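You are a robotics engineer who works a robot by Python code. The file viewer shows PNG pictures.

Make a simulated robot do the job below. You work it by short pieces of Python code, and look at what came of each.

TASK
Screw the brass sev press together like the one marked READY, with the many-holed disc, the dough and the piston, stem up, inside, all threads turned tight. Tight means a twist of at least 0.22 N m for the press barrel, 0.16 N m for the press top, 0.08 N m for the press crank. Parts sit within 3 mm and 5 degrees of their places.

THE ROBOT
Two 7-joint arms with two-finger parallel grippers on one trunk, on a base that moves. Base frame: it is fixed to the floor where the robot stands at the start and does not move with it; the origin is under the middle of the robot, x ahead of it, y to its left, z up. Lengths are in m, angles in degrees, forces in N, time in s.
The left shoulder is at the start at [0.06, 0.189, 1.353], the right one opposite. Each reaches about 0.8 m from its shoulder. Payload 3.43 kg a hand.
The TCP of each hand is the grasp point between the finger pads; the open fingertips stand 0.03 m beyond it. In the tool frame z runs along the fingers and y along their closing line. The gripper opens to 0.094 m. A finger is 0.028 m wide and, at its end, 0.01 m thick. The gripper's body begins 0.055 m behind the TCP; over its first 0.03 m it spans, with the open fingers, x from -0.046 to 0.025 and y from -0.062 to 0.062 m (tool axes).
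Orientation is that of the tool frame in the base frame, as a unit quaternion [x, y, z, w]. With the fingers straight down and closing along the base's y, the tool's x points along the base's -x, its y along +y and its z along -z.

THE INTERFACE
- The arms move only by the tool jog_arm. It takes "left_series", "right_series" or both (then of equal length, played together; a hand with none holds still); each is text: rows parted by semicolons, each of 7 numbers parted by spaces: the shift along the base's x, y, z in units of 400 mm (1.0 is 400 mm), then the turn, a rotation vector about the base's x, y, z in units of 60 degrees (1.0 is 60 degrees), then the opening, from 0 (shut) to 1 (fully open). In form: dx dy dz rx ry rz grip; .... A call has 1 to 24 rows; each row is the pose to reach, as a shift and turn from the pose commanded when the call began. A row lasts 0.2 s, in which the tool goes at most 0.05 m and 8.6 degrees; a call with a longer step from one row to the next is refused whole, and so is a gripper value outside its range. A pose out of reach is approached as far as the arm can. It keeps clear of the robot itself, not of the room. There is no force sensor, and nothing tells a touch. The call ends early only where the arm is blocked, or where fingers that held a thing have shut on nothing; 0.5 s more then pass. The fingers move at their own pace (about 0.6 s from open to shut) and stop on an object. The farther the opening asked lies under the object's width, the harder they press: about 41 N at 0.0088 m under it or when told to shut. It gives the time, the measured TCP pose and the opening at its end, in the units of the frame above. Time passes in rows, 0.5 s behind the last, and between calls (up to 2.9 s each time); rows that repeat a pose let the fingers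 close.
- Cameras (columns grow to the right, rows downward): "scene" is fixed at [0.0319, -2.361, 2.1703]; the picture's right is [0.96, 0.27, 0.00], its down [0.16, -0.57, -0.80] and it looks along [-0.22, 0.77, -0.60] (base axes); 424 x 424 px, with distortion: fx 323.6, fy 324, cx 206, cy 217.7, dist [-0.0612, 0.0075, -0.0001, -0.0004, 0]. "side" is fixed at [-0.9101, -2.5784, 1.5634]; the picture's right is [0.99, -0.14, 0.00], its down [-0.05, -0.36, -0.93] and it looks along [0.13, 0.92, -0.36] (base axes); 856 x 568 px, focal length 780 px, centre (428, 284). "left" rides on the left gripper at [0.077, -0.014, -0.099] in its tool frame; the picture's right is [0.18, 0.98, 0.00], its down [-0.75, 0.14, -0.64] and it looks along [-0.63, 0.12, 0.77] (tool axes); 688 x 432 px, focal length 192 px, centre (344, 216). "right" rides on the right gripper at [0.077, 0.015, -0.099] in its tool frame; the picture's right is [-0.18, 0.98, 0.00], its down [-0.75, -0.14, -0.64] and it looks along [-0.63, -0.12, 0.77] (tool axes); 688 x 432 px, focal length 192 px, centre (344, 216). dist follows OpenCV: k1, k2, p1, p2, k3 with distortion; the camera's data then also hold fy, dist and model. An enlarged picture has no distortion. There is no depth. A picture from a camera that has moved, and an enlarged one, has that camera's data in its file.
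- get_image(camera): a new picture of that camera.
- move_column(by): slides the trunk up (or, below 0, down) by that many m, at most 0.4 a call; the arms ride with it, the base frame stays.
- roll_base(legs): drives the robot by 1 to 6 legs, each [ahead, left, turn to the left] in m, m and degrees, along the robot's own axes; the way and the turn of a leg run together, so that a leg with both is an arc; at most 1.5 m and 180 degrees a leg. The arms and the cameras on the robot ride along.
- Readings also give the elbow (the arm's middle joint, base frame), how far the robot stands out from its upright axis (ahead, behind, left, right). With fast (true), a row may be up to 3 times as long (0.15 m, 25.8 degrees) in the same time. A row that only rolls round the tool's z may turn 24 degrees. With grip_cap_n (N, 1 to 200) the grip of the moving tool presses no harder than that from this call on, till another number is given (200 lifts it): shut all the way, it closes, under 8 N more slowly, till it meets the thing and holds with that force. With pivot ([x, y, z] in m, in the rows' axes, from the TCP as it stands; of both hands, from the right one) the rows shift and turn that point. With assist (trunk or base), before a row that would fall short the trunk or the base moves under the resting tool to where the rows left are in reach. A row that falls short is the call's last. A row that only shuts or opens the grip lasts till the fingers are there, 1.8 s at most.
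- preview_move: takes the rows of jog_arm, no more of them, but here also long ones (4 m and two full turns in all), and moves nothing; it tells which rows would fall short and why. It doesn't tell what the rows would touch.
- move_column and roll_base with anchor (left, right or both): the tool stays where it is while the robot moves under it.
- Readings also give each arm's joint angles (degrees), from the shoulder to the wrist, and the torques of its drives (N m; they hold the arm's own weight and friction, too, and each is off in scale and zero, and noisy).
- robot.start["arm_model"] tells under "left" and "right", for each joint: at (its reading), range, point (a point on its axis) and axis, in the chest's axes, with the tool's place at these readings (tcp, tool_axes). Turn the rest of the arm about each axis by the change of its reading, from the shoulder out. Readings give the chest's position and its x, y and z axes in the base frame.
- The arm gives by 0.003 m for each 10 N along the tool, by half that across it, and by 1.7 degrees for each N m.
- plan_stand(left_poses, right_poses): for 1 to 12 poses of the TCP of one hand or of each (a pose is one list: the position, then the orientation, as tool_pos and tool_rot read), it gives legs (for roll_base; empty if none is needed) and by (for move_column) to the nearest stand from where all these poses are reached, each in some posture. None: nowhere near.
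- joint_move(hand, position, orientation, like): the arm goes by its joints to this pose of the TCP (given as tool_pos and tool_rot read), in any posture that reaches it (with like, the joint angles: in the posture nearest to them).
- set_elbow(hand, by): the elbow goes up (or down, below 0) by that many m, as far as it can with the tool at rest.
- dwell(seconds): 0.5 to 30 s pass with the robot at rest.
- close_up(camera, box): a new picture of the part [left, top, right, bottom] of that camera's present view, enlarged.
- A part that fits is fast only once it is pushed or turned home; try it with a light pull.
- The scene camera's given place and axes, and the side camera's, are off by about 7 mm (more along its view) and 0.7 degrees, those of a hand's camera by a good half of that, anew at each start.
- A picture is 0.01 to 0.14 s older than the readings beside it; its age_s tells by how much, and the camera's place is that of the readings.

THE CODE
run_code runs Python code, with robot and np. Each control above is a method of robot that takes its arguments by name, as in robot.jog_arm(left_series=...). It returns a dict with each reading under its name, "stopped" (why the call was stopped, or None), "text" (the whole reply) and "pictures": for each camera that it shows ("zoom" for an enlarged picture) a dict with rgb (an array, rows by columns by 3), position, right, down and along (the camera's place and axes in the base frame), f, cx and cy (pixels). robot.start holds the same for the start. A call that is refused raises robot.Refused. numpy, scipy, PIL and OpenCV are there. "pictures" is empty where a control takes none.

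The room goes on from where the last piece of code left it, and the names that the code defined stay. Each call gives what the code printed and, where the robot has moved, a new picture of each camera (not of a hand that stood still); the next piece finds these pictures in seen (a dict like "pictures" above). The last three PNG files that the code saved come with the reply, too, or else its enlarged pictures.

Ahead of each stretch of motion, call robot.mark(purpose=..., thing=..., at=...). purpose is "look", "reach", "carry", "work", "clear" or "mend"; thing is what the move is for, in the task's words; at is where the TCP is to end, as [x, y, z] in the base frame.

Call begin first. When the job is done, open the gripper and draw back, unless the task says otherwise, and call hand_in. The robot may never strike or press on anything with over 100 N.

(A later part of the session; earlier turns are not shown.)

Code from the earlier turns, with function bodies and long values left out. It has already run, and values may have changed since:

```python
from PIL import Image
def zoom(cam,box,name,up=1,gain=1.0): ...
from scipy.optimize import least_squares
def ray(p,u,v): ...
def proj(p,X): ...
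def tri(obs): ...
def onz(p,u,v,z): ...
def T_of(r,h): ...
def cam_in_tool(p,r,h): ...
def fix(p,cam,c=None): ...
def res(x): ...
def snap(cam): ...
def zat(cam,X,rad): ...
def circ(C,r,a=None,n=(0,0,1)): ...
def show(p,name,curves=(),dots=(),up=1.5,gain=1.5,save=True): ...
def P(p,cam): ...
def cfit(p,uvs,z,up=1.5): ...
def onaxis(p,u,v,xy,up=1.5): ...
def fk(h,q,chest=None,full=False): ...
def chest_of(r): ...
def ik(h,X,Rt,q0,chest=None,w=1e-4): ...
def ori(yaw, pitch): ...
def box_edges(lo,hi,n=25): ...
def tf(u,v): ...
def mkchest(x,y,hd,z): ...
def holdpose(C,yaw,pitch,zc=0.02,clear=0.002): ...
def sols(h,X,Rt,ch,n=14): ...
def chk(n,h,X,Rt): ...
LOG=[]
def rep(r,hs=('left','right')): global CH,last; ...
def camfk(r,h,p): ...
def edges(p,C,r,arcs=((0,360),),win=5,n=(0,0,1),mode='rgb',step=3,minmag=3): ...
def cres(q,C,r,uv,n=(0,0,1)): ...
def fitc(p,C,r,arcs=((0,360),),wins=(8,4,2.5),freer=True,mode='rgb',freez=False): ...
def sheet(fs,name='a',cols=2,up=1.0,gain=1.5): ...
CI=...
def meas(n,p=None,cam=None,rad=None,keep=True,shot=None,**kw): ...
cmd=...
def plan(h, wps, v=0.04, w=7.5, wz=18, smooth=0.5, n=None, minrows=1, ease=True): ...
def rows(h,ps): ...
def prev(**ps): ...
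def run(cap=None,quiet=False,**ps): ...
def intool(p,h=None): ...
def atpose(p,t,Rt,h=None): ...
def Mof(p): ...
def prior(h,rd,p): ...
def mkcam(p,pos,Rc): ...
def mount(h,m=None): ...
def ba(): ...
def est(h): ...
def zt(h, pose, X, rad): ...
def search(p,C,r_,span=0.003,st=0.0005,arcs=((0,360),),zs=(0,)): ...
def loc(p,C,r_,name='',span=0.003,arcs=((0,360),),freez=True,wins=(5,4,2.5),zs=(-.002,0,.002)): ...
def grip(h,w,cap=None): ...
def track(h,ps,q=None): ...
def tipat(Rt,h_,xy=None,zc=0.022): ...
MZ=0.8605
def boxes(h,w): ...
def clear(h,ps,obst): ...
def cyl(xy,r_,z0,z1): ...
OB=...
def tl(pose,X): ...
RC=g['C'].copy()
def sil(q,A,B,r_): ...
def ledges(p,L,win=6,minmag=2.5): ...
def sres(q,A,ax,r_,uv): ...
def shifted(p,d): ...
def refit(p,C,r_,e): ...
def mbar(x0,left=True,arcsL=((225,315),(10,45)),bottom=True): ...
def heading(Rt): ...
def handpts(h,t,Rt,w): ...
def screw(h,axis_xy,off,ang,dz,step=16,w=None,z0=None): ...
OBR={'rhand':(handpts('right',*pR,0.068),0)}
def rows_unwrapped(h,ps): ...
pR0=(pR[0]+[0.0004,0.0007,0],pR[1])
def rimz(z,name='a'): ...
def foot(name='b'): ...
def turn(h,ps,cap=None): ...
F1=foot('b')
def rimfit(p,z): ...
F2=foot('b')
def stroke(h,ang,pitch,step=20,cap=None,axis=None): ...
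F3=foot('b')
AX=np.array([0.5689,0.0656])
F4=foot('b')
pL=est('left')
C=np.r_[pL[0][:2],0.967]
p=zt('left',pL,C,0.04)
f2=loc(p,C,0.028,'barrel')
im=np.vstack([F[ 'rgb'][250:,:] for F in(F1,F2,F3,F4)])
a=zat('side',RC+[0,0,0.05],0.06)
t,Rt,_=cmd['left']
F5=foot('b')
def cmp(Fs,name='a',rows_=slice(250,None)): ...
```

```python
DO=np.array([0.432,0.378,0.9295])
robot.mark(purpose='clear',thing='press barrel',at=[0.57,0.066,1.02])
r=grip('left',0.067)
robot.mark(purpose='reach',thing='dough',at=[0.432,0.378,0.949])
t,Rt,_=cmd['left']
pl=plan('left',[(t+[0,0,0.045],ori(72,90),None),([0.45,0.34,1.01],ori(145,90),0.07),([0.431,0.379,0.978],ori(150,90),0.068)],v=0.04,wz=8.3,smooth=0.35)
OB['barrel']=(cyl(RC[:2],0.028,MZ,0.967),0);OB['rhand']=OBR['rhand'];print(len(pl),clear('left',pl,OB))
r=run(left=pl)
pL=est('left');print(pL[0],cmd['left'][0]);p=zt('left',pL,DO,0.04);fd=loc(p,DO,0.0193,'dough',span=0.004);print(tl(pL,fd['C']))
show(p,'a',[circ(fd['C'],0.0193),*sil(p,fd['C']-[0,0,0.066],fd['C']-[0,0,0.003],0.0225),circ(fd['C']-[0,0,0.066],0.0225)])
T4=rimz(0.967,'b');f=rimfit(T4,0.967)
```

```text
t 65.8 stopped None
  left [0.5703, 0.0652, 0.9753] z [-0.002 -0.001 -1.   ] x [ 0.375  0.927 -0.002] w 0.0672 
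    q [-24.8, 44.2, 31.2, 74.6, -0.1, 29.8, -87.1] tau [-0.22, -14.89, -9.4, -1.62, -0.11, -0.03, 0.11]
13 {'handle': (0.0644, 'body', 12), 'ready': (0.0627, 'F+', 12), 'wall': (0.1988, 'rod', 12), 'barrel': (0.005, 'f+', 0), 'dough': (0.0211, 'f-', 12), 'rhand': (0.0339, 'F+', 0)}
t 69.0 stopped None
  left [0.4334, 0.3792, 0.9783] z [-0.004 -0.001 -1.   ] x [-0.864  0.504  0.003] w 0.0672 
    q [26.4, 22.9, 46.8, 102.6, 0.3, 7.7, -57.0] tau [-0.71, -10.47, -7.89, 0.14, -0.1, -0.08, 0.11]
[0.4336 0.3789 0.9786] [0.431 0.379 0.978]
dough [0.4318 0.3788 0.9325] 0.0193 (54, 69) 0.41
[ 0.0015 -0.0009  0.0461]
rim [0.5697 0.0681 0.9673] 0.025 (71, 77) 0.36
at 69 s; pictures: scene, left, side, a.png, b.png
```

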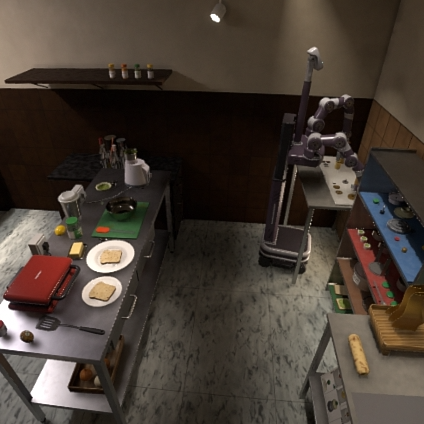

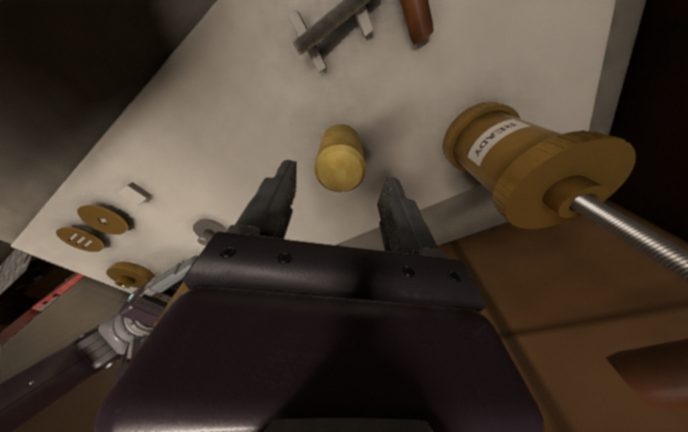

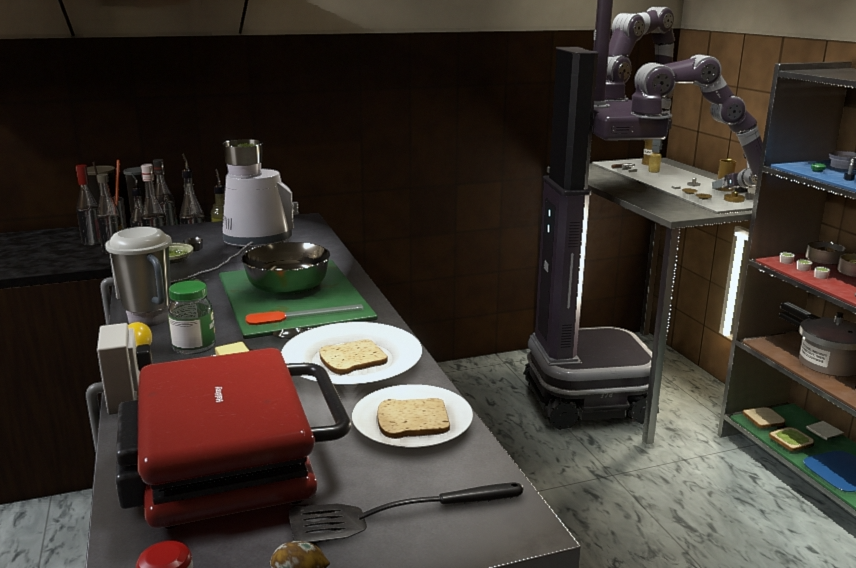

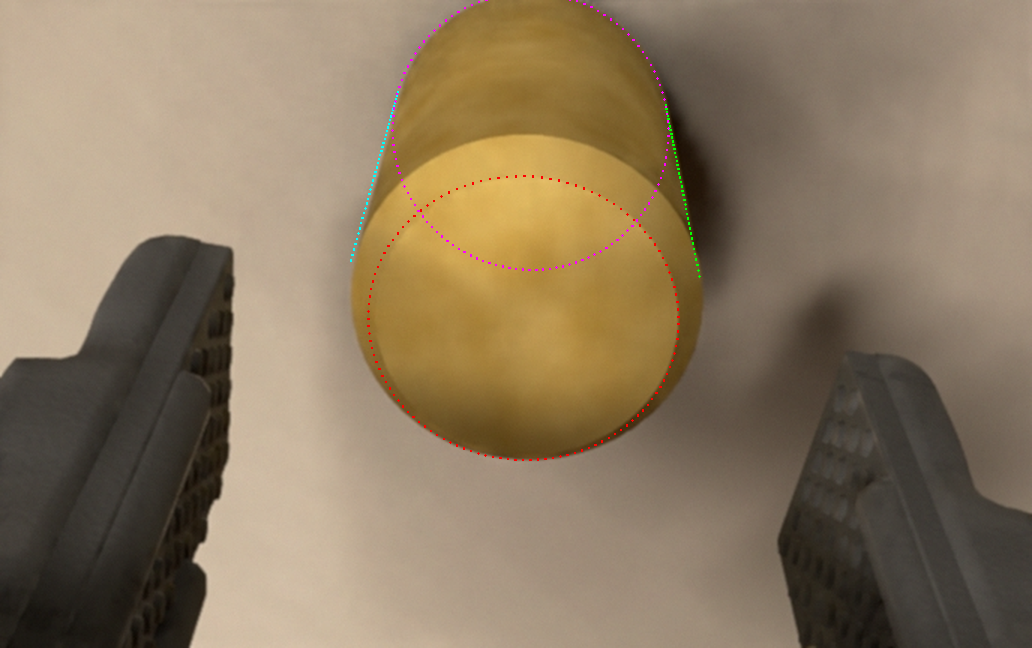

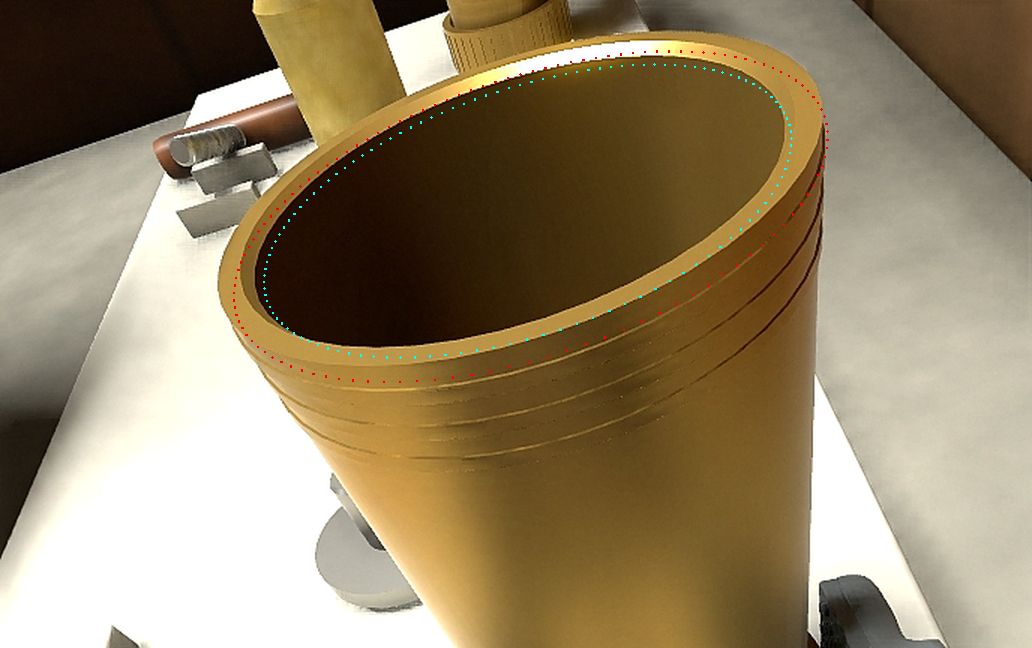

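```python
fs_=loc(p,[0.4322,0.3785,0.9265],0.0225,'shoulder',span=0.002,arcs=((30,270),))
CK1=zt('left',pL,[0.34,0.41,0.88],0.06);show(CK1,'c')
assert abs(fs_['C'][2]-0.9265)<0.003
tg=np.r_[fs_['C'][:2],0.9265-0.010+0.03]+(cmd['left'][0]-pL[0])*0.8
r=run(left=plan('left',[(tg,None,0.056)],v=0.014))
r=grip('left',0,cap=10)
pL=est('left');p=zt('left',pL,DO,0.04);fs_=loc(p,fs_['C'],0.0225,'shoulder',span=0.002,arcs=((30,270),));dt=tl(pL,fs_['C']);print(dt);sheet([fs_],'a',1,up=1.5)
assert 0.041<r['left_width']<0.047
robot.mark(purpose='carry',thing='dough',at=[0.570,0.065,0.999])
t=cmd['left'][0];Rd=ori(150,90);T=np.r_[AX,1.063]-Rd.apply([dt[0],dt[1],0])
pl=plan('left',[(t+[0,-0.003,0.04],None,None),([0.50,0.2,1.065],None,None),(T+[-0.004,0.01,0.015],None,None),(T,None,None)],v=0.04,smooth=0.35)
r=run(left=pl)
pL=est('left');snap('right');Dt=pL[0]+pL[1].apply(dt);Db=Dt-[0,0,0.062];RIM=np.array([0.5697,0.0675,0.9675]);print(Dt)
p2=zt('left',pL,RIM+[0,0,0.015],0.045);show(p2,'a',[circ(RIM,0.028),circ(Db,0.0225),circ(Dt,0.0225)])
p1=zt('right',pR0,RIM,0.035);show(p1,'b',[circ(RIM,0.028),circ(Db,0.0225)])
```

```text
shoulder [0.4323 0.379  0.9268] 0.0225 (78, 79) 0.14
t 70.1 stopped None
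  left [0.4311, 0.3785, 0.947] z [-0.005 -0.003 -1.   ] x [-0.866  0.5    0.003] w 0.0575 
    q [26.6, 28.1, 48.7, 99.2, -0.2, 4.2, -56.4] tau [-0.57, -10.95, -7.35, 0.32, -0.18, -0.03, 0.14]
t 71.5 stopped None
  left [0.431, 0.3786, 0.9469] z [-0.002  0.001 -1.   ] x [-0.866  0.5    0.002] w 0.0443 
    q [26.6, 28.0, 48.9, 99.3, -0.6, 3.8, -56.0] tau [0.06, -10.41, -7.73, 0.36, -0.18, 0.05, 0.15]
shoulder [0.4316 0.3779 0.9272] 0.0225 (54, 66) 0.21
[-0.0013  0.      0.0206]
t 74.3 stopped None
  left [0.5691, 0.0653, 1.0641] z [-0.005  0.003 -1.   ] x [-0.866  0.5    0.006] w 0.0443 
    q [-25.0, 33.0, 27.6, 80.8, -0.2, 38.8, -4.8] tau [0.19, -14.31, -10.28, -2.17, -0.05, -0.03, 0.07]
[0.5692 0.0641 1.0432]
at 74 s; pictures: scene, left, side, c.png, a.png, b.png
```

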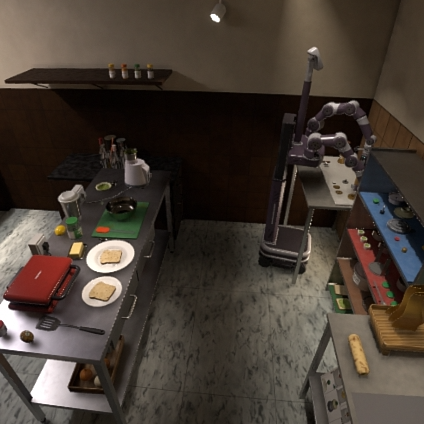

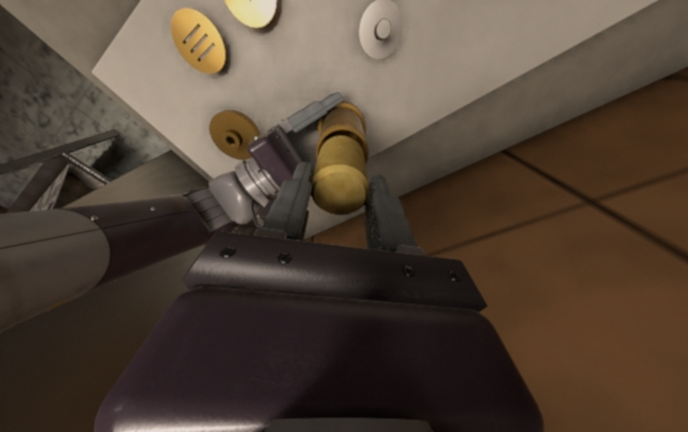

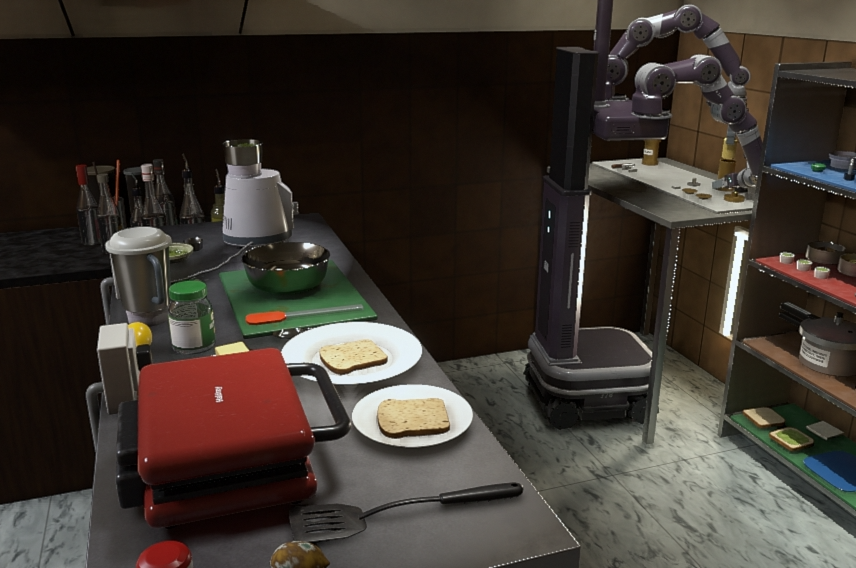

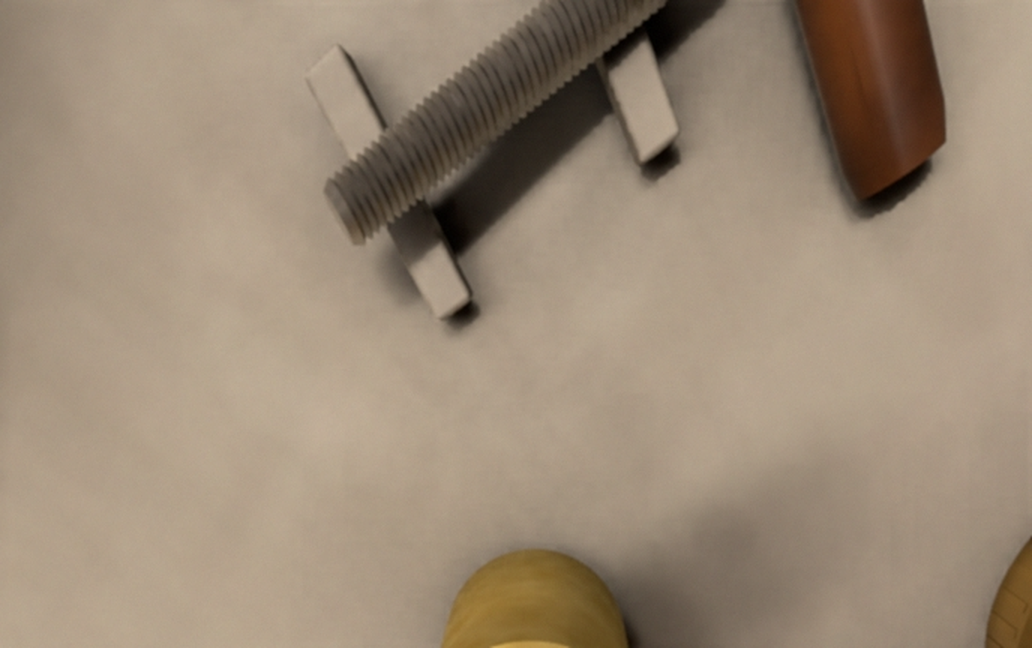

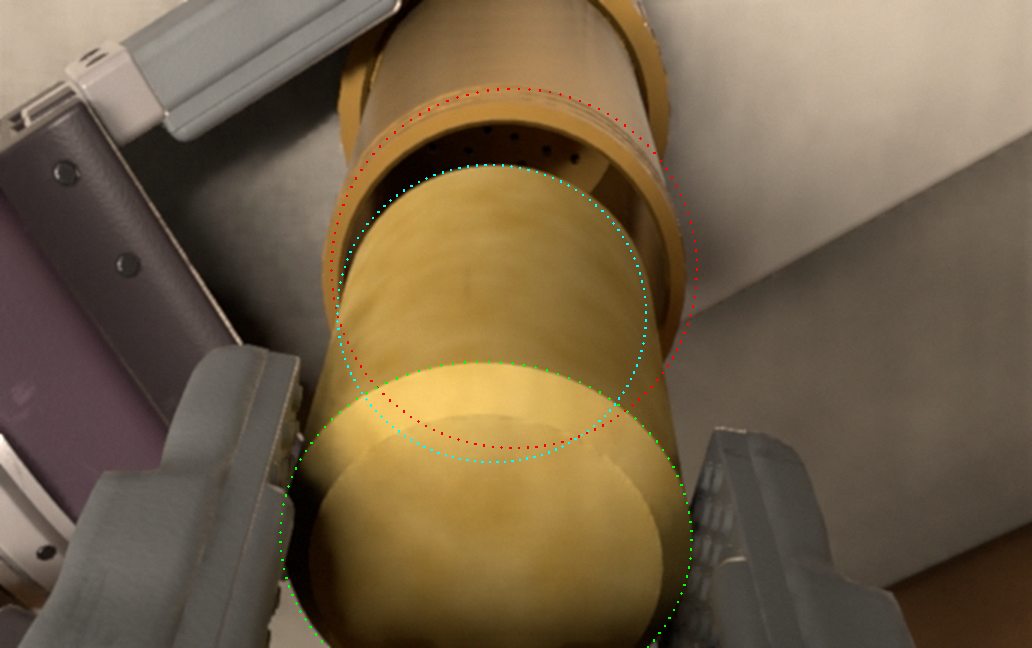

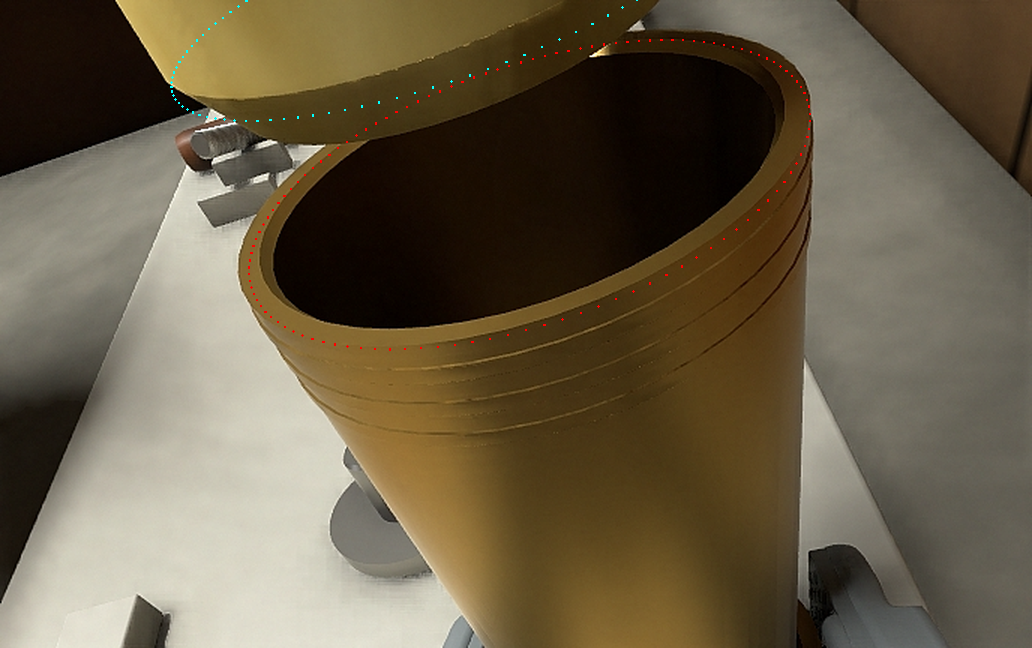

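```python
f=loc(p2,[0.5697,0.0653,0.9675],0.028,'rim',arcs=((50,250),),freez=False,span=0.002)
d=f['C'][:2]-Dt[:2]-[0,0.0004];print(d);assert np.linalg.norm(d)<0.0025
t=cmd['left'][0]
r=run(left=plan('left',[(np.r_[t[:2]+d,t[2]-0.008],None,None),(np.r_[t[:2]+d,0.9982],None,None)],v=0.014,smooth=0.2))
pL=est('left');Dt=pL[0]+pL[1].apply(dt);p=zt('left',pL,Dt,0.04);f2=loc(p,Dt,0.0225,'shoulder',span=0.002,arcs=((30,270),));print(tl(pL,f2['C']));sheet([f2],'b',1)
assert abs(tl(pL,f2['C'])[2]-dt[2])<0.002
r=grip('left',0.051)
pL=est('left');p=zt('left',pL,RIM,0.04);show(p,'a',[circ([*f['C'][:2],0.868+0.0663],0.0225)],gain=2.5)
```

```text
rim [0.5684 0.0663 0.9675] 0.0277 (39, 49) 0.43
[-0.0008  0.0018]
t 75.9 stopped None
  left [0.5684, 0.0673, 1.0003] z [-0.002 -0.001 -1.   ] x [-0.866  0.5    0.001] w 0.0443 
    q [-24.5, 40.5, 30.3, 77.6, 0.1, 31.5, -5.6] tau [0.18, -14.45, -10.18, -1.61, -0.22, 0.05, 0.03]
shoulder [0.5691 0.0672 0.9795] 0.0225 (65, 68) 0.24
[-0.0014  0.0001  0.0208]
t 76.4 stopped None
  left [0.5697, 0.0668, 0.999] z [-0.002 -0.001 -1.   ] x [-0.866  0.5    0.001] w 0.0507 
    q [-24.6, 40.7, 30.2, 77.4, 0.1, 31.7, -5.6] tau [-0.28, -14.15, -9.8, -1.85, -0.15, 0.0, 0.11]
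at 76 s; pictures: scene, left, side, b.png, a.png
```

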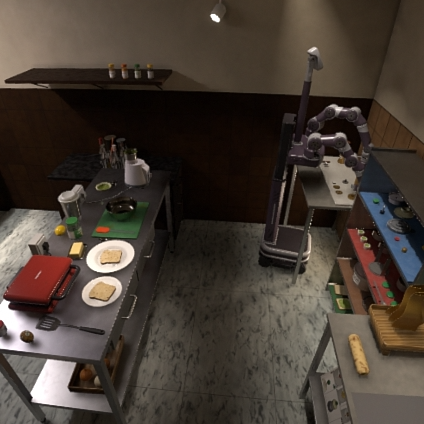

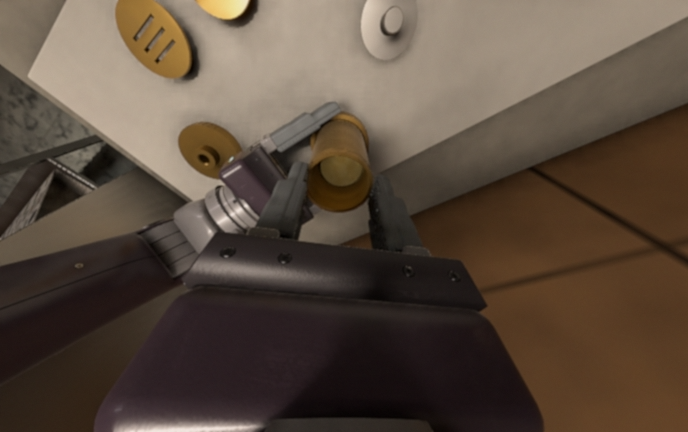

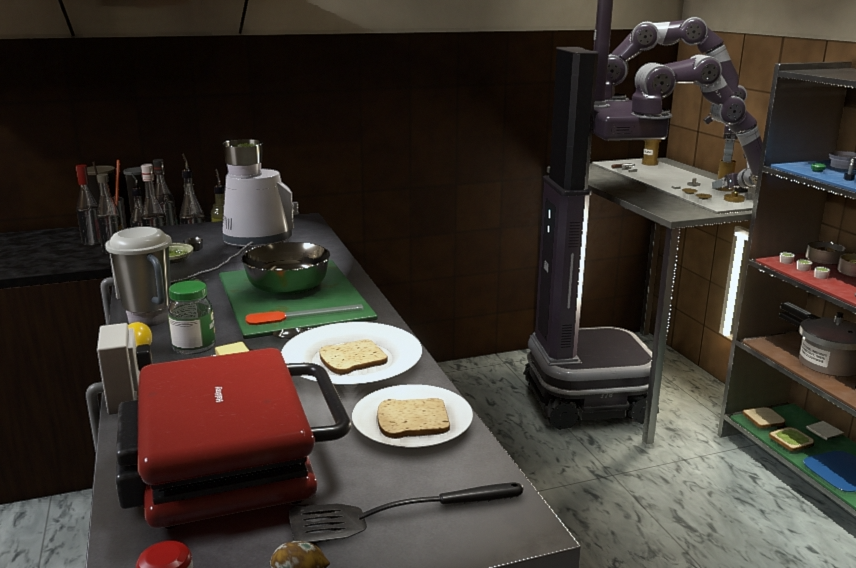

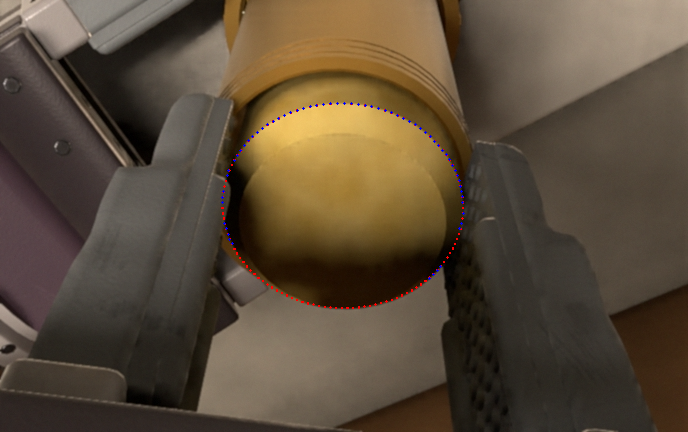

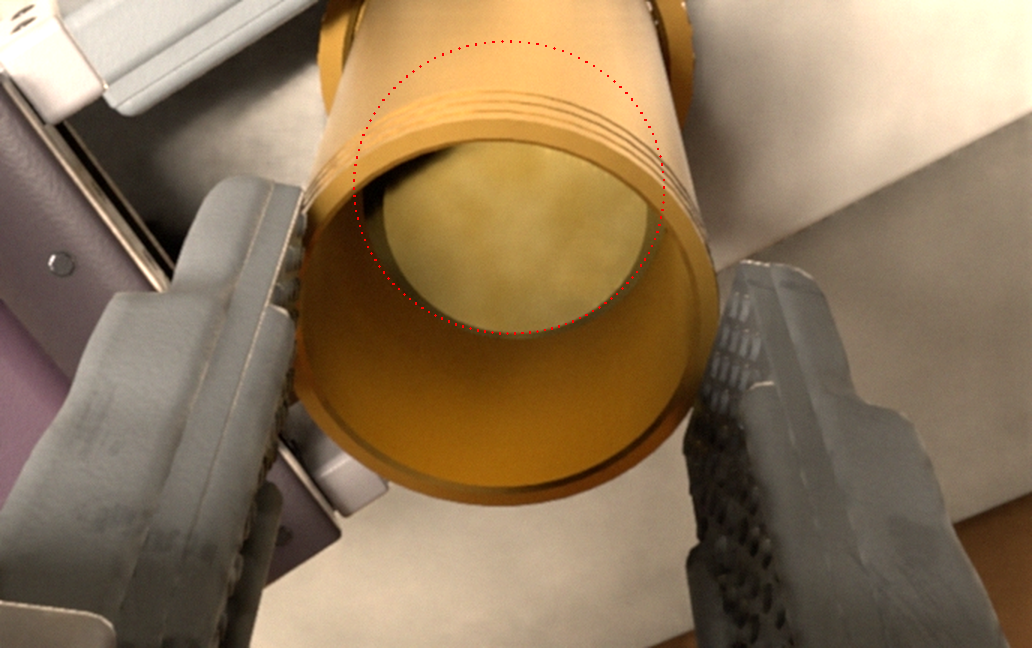

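```python
fr=loc(p,[0.569,0.066,0.9675],0.028,'rim');print(tl(pL,fr['C']));AX2=cmd['left'][0][:2]+fr['C'][:2]-pL[0][:2];print(AX2)
loc(p,[0.569,0.066,0.938],0.0185,'dough top',arcs=((240,420),),freez=False)
pp=zt('left',pL,CI['piston'][0],0.03);fp=loc(pp,*CI['piston'],'piston')
robot.mark(purpose='reach',thing='piston',at=[0.488,0.141,0.907])
t=cmd['left'][0];T=np.r_[fp['C'][:2],0.93]+[-0.0008,0.0005,0]
pl=plan('left',[(t+[-0.004,0.004,0.012],None,None),(T+[0.012,-0.011,0.08],None,0.042),(T+[0,0,0.04],None,0.04),(T,None,0.036)],v=0.032,smooth=0.35)
OB.pop('dough');print(len(pl),clear('left',pl,OB))
r=run(left=pl)
pL=est('left');print(pL[0],cmd['left'][0]);pp=zt('left',pL,CI['piston'][0]+[0,0,0.01],0.035);fp=loc(pp,*CI['piston'],'piston');print(tl(pL,fp['C']))
show(pp,'a',[circ(fp['C'],0.0243),circ(fp['C']+[0,0,0.019],0.008),circ(fp['C']-[0,0,0.006],0.0243)])
a=zat('side',fp['C'],0.05);show(a,'b',[circ(fp['C'],0.0243),circ(fp['C']+[0,0,0.019],0.008)],up=2)
```

```text
rim [0.5713 0.0641 0.9665] 0.028 (93, 101) 0.31
[-0.0035 -0.0007  0.0332]
[0.5696 0.0656]
dough top [0.5699 0.0668 0.938 ] 0.0189 (60, 60) 0.06
piston [0.4887 0.14   0.8672] 0.0243 (80, 80) 0.22
8 {'handle': (0.2767, 'w2', 7), 'ready': (0.2911, 'body', 7), 'wall': (0.4438, 'rod', 6), 'barrel': (0.0093, 'f+', 0), 'rhand': (0.0384, 'F-', 0)}
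t 78.6 stopped None
  left [0.4887, 0.1412, 0.9318] z [-0.006  0.002 -1.   ] x [-0.866  0.5    0.006] w 0.0355 
    q [-18.8, 36.6, 43.7, 90.3, -0.2, 9.7, -11.1] tau [-0.11, -11.75, -8.03, -0.21, -0.17, 0.04, 0.12]
[0.4883 0.1416 0.9317] [0.4879 0.1405 0.93  ]
piston [0.4884 0.1414 0.8672] 0.0243 (67, 68) 0.23
[-0.0005 -0.0002  0.0645]
at 79 s; pictures: scene, left, side, a.png, b.png
```

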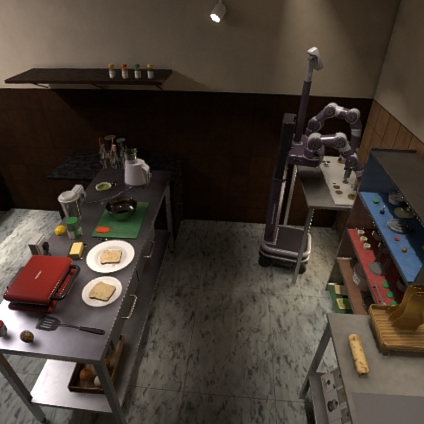

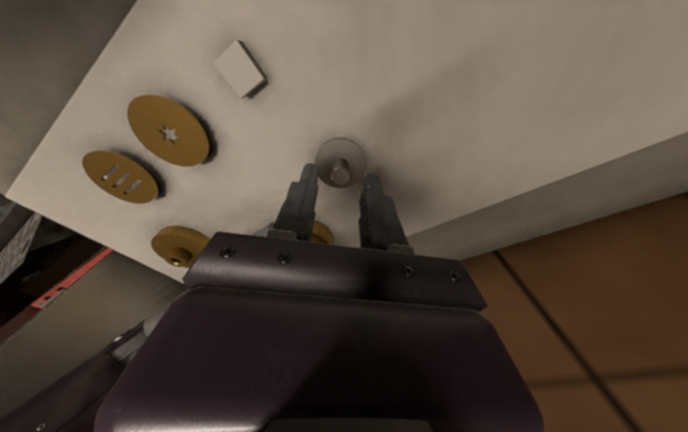

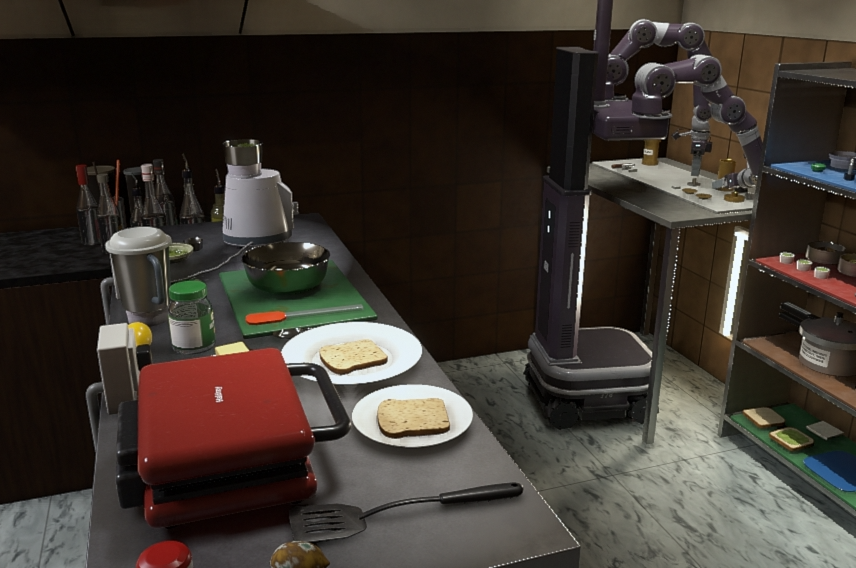

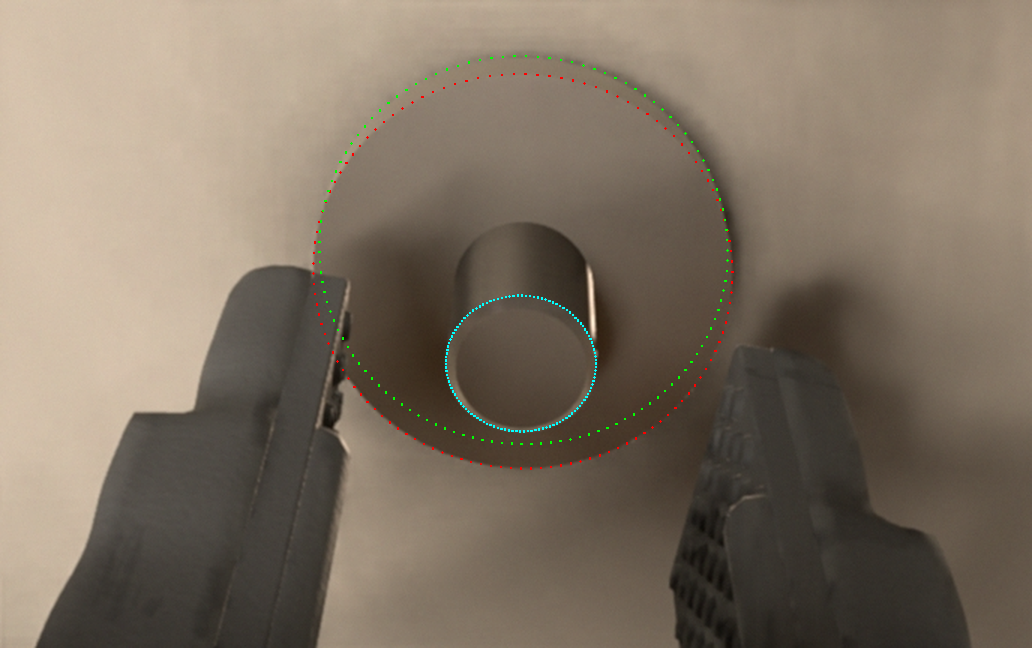

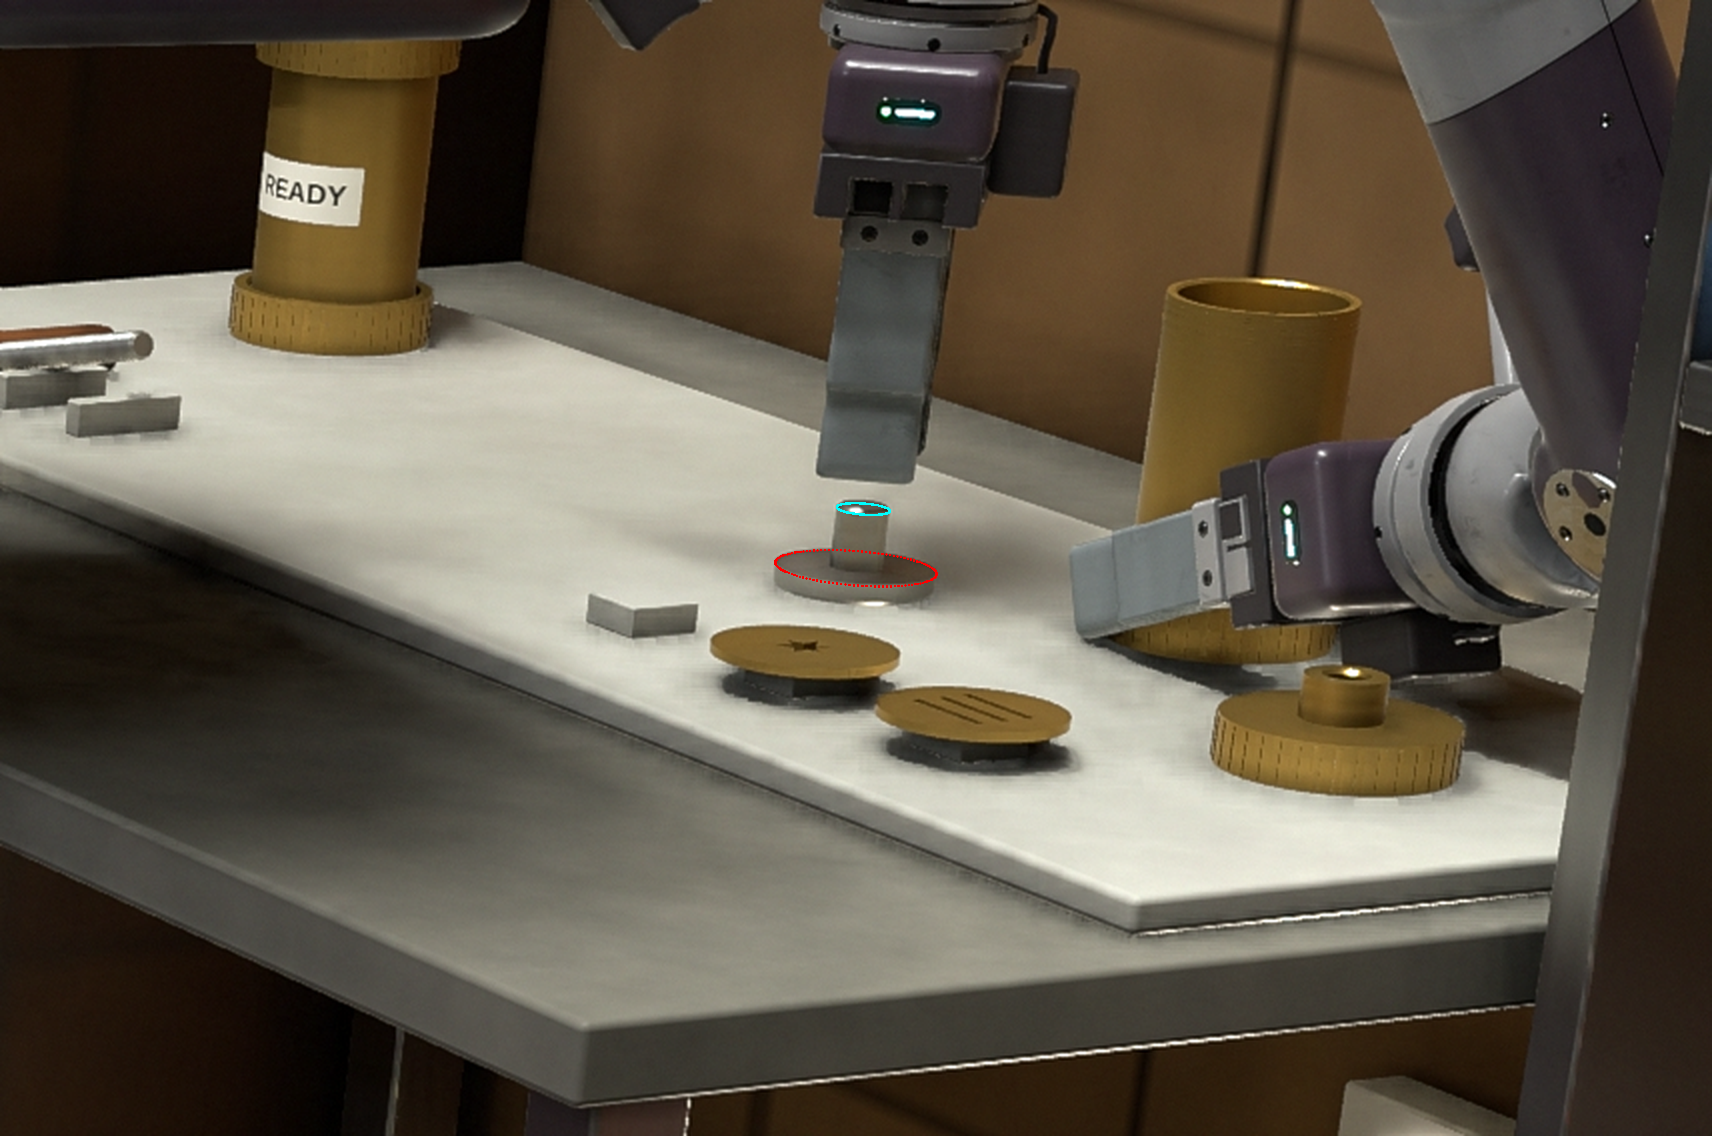

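```python
t=cmd['left'][0]
r=run(left=plan('left',[(np.r_[t[:2]+[0.0002,-0.0002],0.906],None,0.027)],v=0.012))
r=grip('left',0,cap=15)
assert 0.012<r['left_width']<0.018
pL=est('left');pp=zt('left',pL,CI['piston'][0]+[0,0,0.005],0.035);fp=loc(pp,fp['C'],0.0243,'piston',span=0.002);pt=tl(pL,fp['C']);print(pt);sheet([fp],'c',1)
robot.mark(purpose='carry',thing='piston',at=[0.570,0.066,0.985])
t=cmd['left'][0];T=np.r_[0.5688,0.0662,1.0195]-cmd['left'][1].apply([*np.clip(pt[:2],-.002,.002),0])
r=run(left=plan('left',[(t+[0,0,0.06],None,None),(t+[0.015,-0.014,0.125],None,None),(T+[-0.004,0.004,0.014],None,None),(T,None,None)],v=0.032,smooth=0.35))
pL=est('left');snap('right');Pt=pL[0]+pL[1].apply(pt);print(Pt)
p2=zt('left',pL,RIM+[0,0,0.005],0.04);f=loc(p2,[0.5697,0.0653,0.9675],0.028,'rim',arcs=((50,250),),freez=False,span=0.002);f2=loc(p2,Pt,0.0243,'piston',span=0.001);show(p2,'a',[circ(f['C'],0.028),circ(f2['C'],0.0243)])
p1=zt('right',pR0,RIM,0.035);show(p1,'b',[circ(RIM,0.028),circ(Pt-[0,0,0.006],0.0243),circ(Pt,0.0243)])
```

```text
t 80.1 stopped None
  left [0.4903, 0.1407, 0.908] z [-0.002  0.001 -1.   ] x [-0.866  0.5    0.002] w 0.0265 
    q [-19.0, 41.1, 44.0, 87.3, -0.3, 7.6, -10.6] tau [-0.24, -12.74, -7.85, 0.13, -0.19, 0.02, 0.17]
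t 81.6 stopped None
  left [0.4888, 0.1393, 0.9064] z [ 0.002  0.006 -1.   ] x [-0.867  0.499  0.002] w 0.0152 
    q [-19.2, 41.0, 44.2, 87.4, -2.3, 7.3, -8.5] tau [0.28, -12.24, -7.78, -0.07, -0.11, -0.01, 0.04]
piston [0.4877 0.1405 0.8674] 0.0243 (47, 49) 0.22
[0.0008 0.0001 0.0398]
t 83.8 stopped None
  left [0.5704, 0.0668, 1.02] z [-0.008  0.002 -1.   ] x [-0.867  0.499  0.008] w 0.0152 
    q [-24.7, 38.5, 29.0, 78.6, 0.0, 34.1, -5.2] tau [-0.27, -14.68, -10.05, -1.95, -0.06, -0.01, 0.04]
[0.5687 0.0673 0.98  ]
rim [0.571  0.0652 0.9675] 0.028 (51, 60) 0.45
piston [0.5685 0.0673 0.9748] 0.0243 (55, 60) 0.26
at 84 s; pictures: scene, left, side, c.png, a.png, b.png
```

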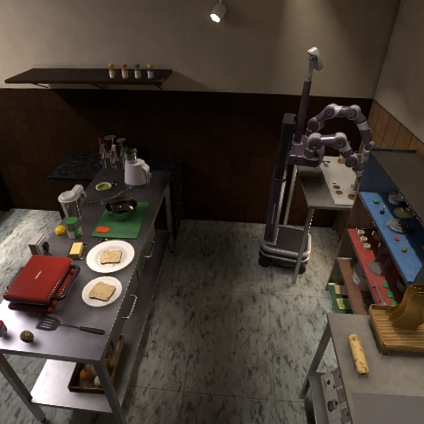

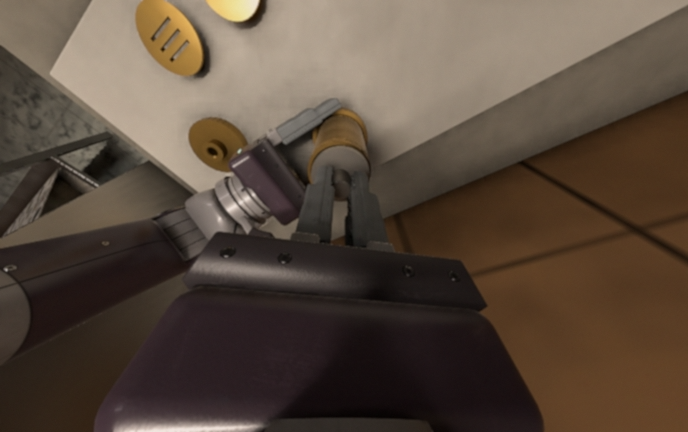

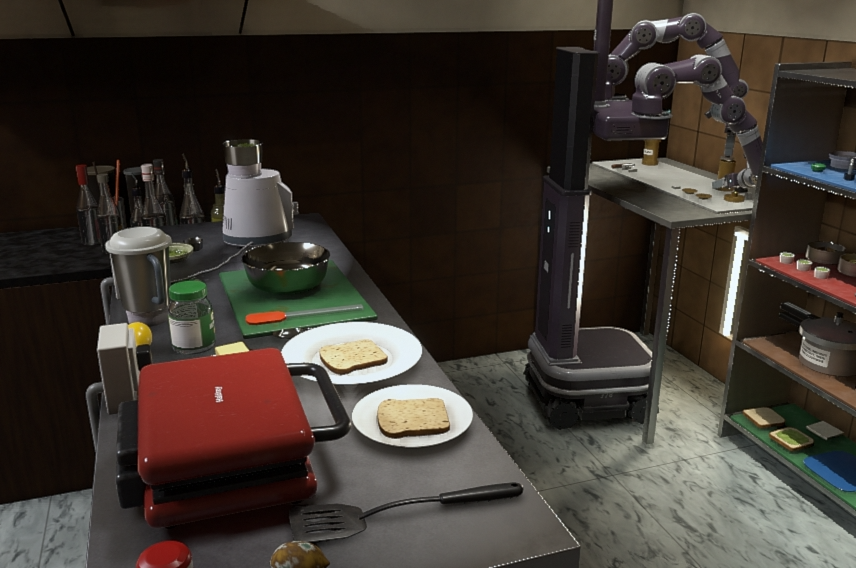

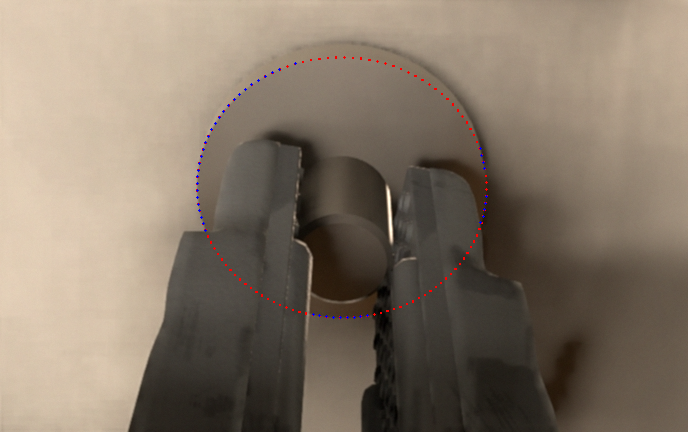

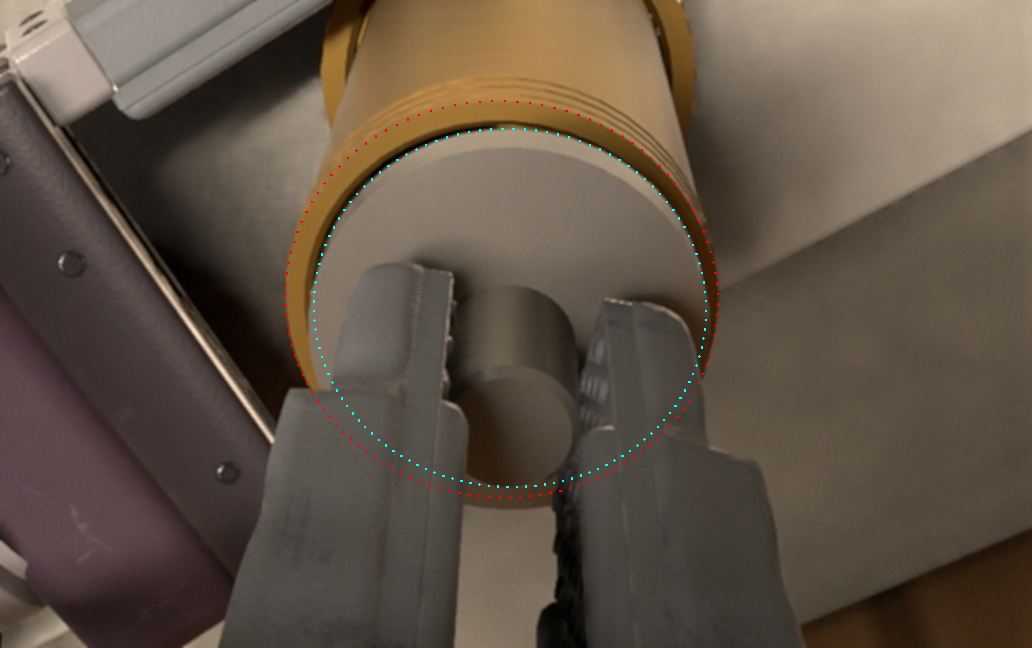

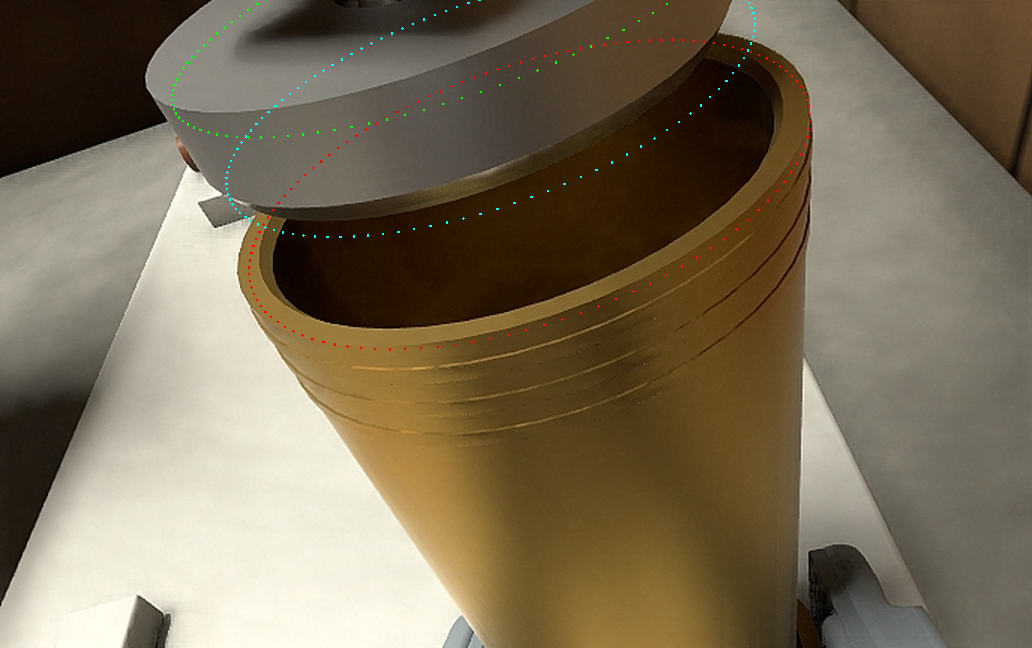

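```python
a1=loc(p1,[0.5694,0.0672,0.968],0.028,'rimR',span=0.0015,arcs=((-180,70),),zs=(-.0005,0,.0005))
a2=loc(p1,[0.5675,0.0675,0.9815],0.0243,'pisR',span=0.002,arcs=((150,300),),zs=(-.001,-.0005,0,.0005))
b2=loc(p2,Pt,0.0243,'pisL',span=0.0,freez=False,wins=(3,2.5,2))
def rs(x):
    return np.r_[cres(p1,x[:3],0.028,a1['e']),cres(p1,x[:3]+x[6:9],0.0243,a2['e']),cres(p2,x[3:6],0.028,f['e']),cres(p2,x[3:6]+x[6:9],0.0243,b2['e'])]
s=least_squares(rs,np.r_[a1['C'],f['C'],a2['C']-a1['C']],x_scale=1e-3,loss='cauchy');print(s.x,np.abs(s.fun).mean())
sheet([a1,a2,b2,f],'a')
```

```text
rimR [0.5696 0.0663 0.9686] 0.028 (50, 63) 0.54
pisR [0.5669 0.0685 0.9812] 0.0243 (44, 44) 0.21
pisL [0.5687 0.0672 0.98  ] 0.0243 (62, 67) 0.34
[ 0.5696  0.0661  0.9687  0.5712  0.0651  0.9673 -0.0024  0.0021  0.0126] 0.35015226435050584
at 84 s; pictures: a.png
```

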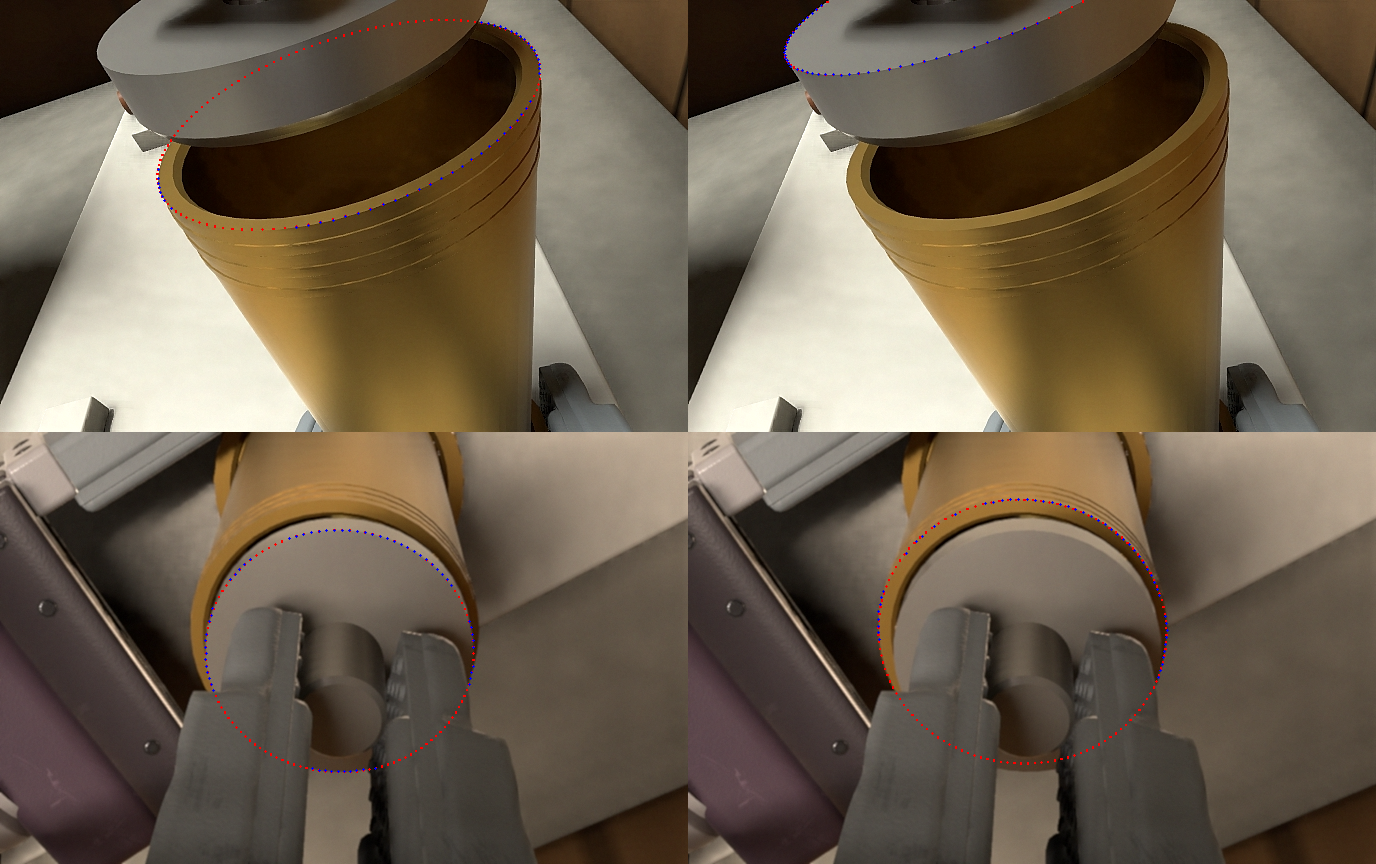

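```python
RIM=s.x[:3].copy()
t=cmd['left'][0]
r=run(left=plan('left',[(t+[0.0019,-0.0017,-0.0045],None,None)],v=0.003))
snap('right');p1=zt('right',pR0,RIM,0.035)
a2=loc(p1,RIM+[0,0,0.008],0.0243,'pisR',span=0.002,arcs=((150,340),),zs=(-.001,-.0005,0,.0005,.001));print(a2['C']-RIM)
sheet([a2],'a',1,up=1.5)
```

```text
t 84.5 stopped None
  left [0.5724, 0.0639, 1.0152] z [-0.006  0.002 -1.   ] x [-0.866  0.5    0.006] w 0.0152 
    q [-24.8, 39.6, 28.8, 77.6, 0.0, 34.1, -5.2] tau [-0.2, -14.98, -10.24, -1.93, -0.13, -0.05, 0.12]
pisR [0.5695 0.0666 0.9771] 0.0243 (56, 60) 0.29
[-0.0001  0.0005  0.0084]
at 85 s; pictures: scene, left, side, a.png
```

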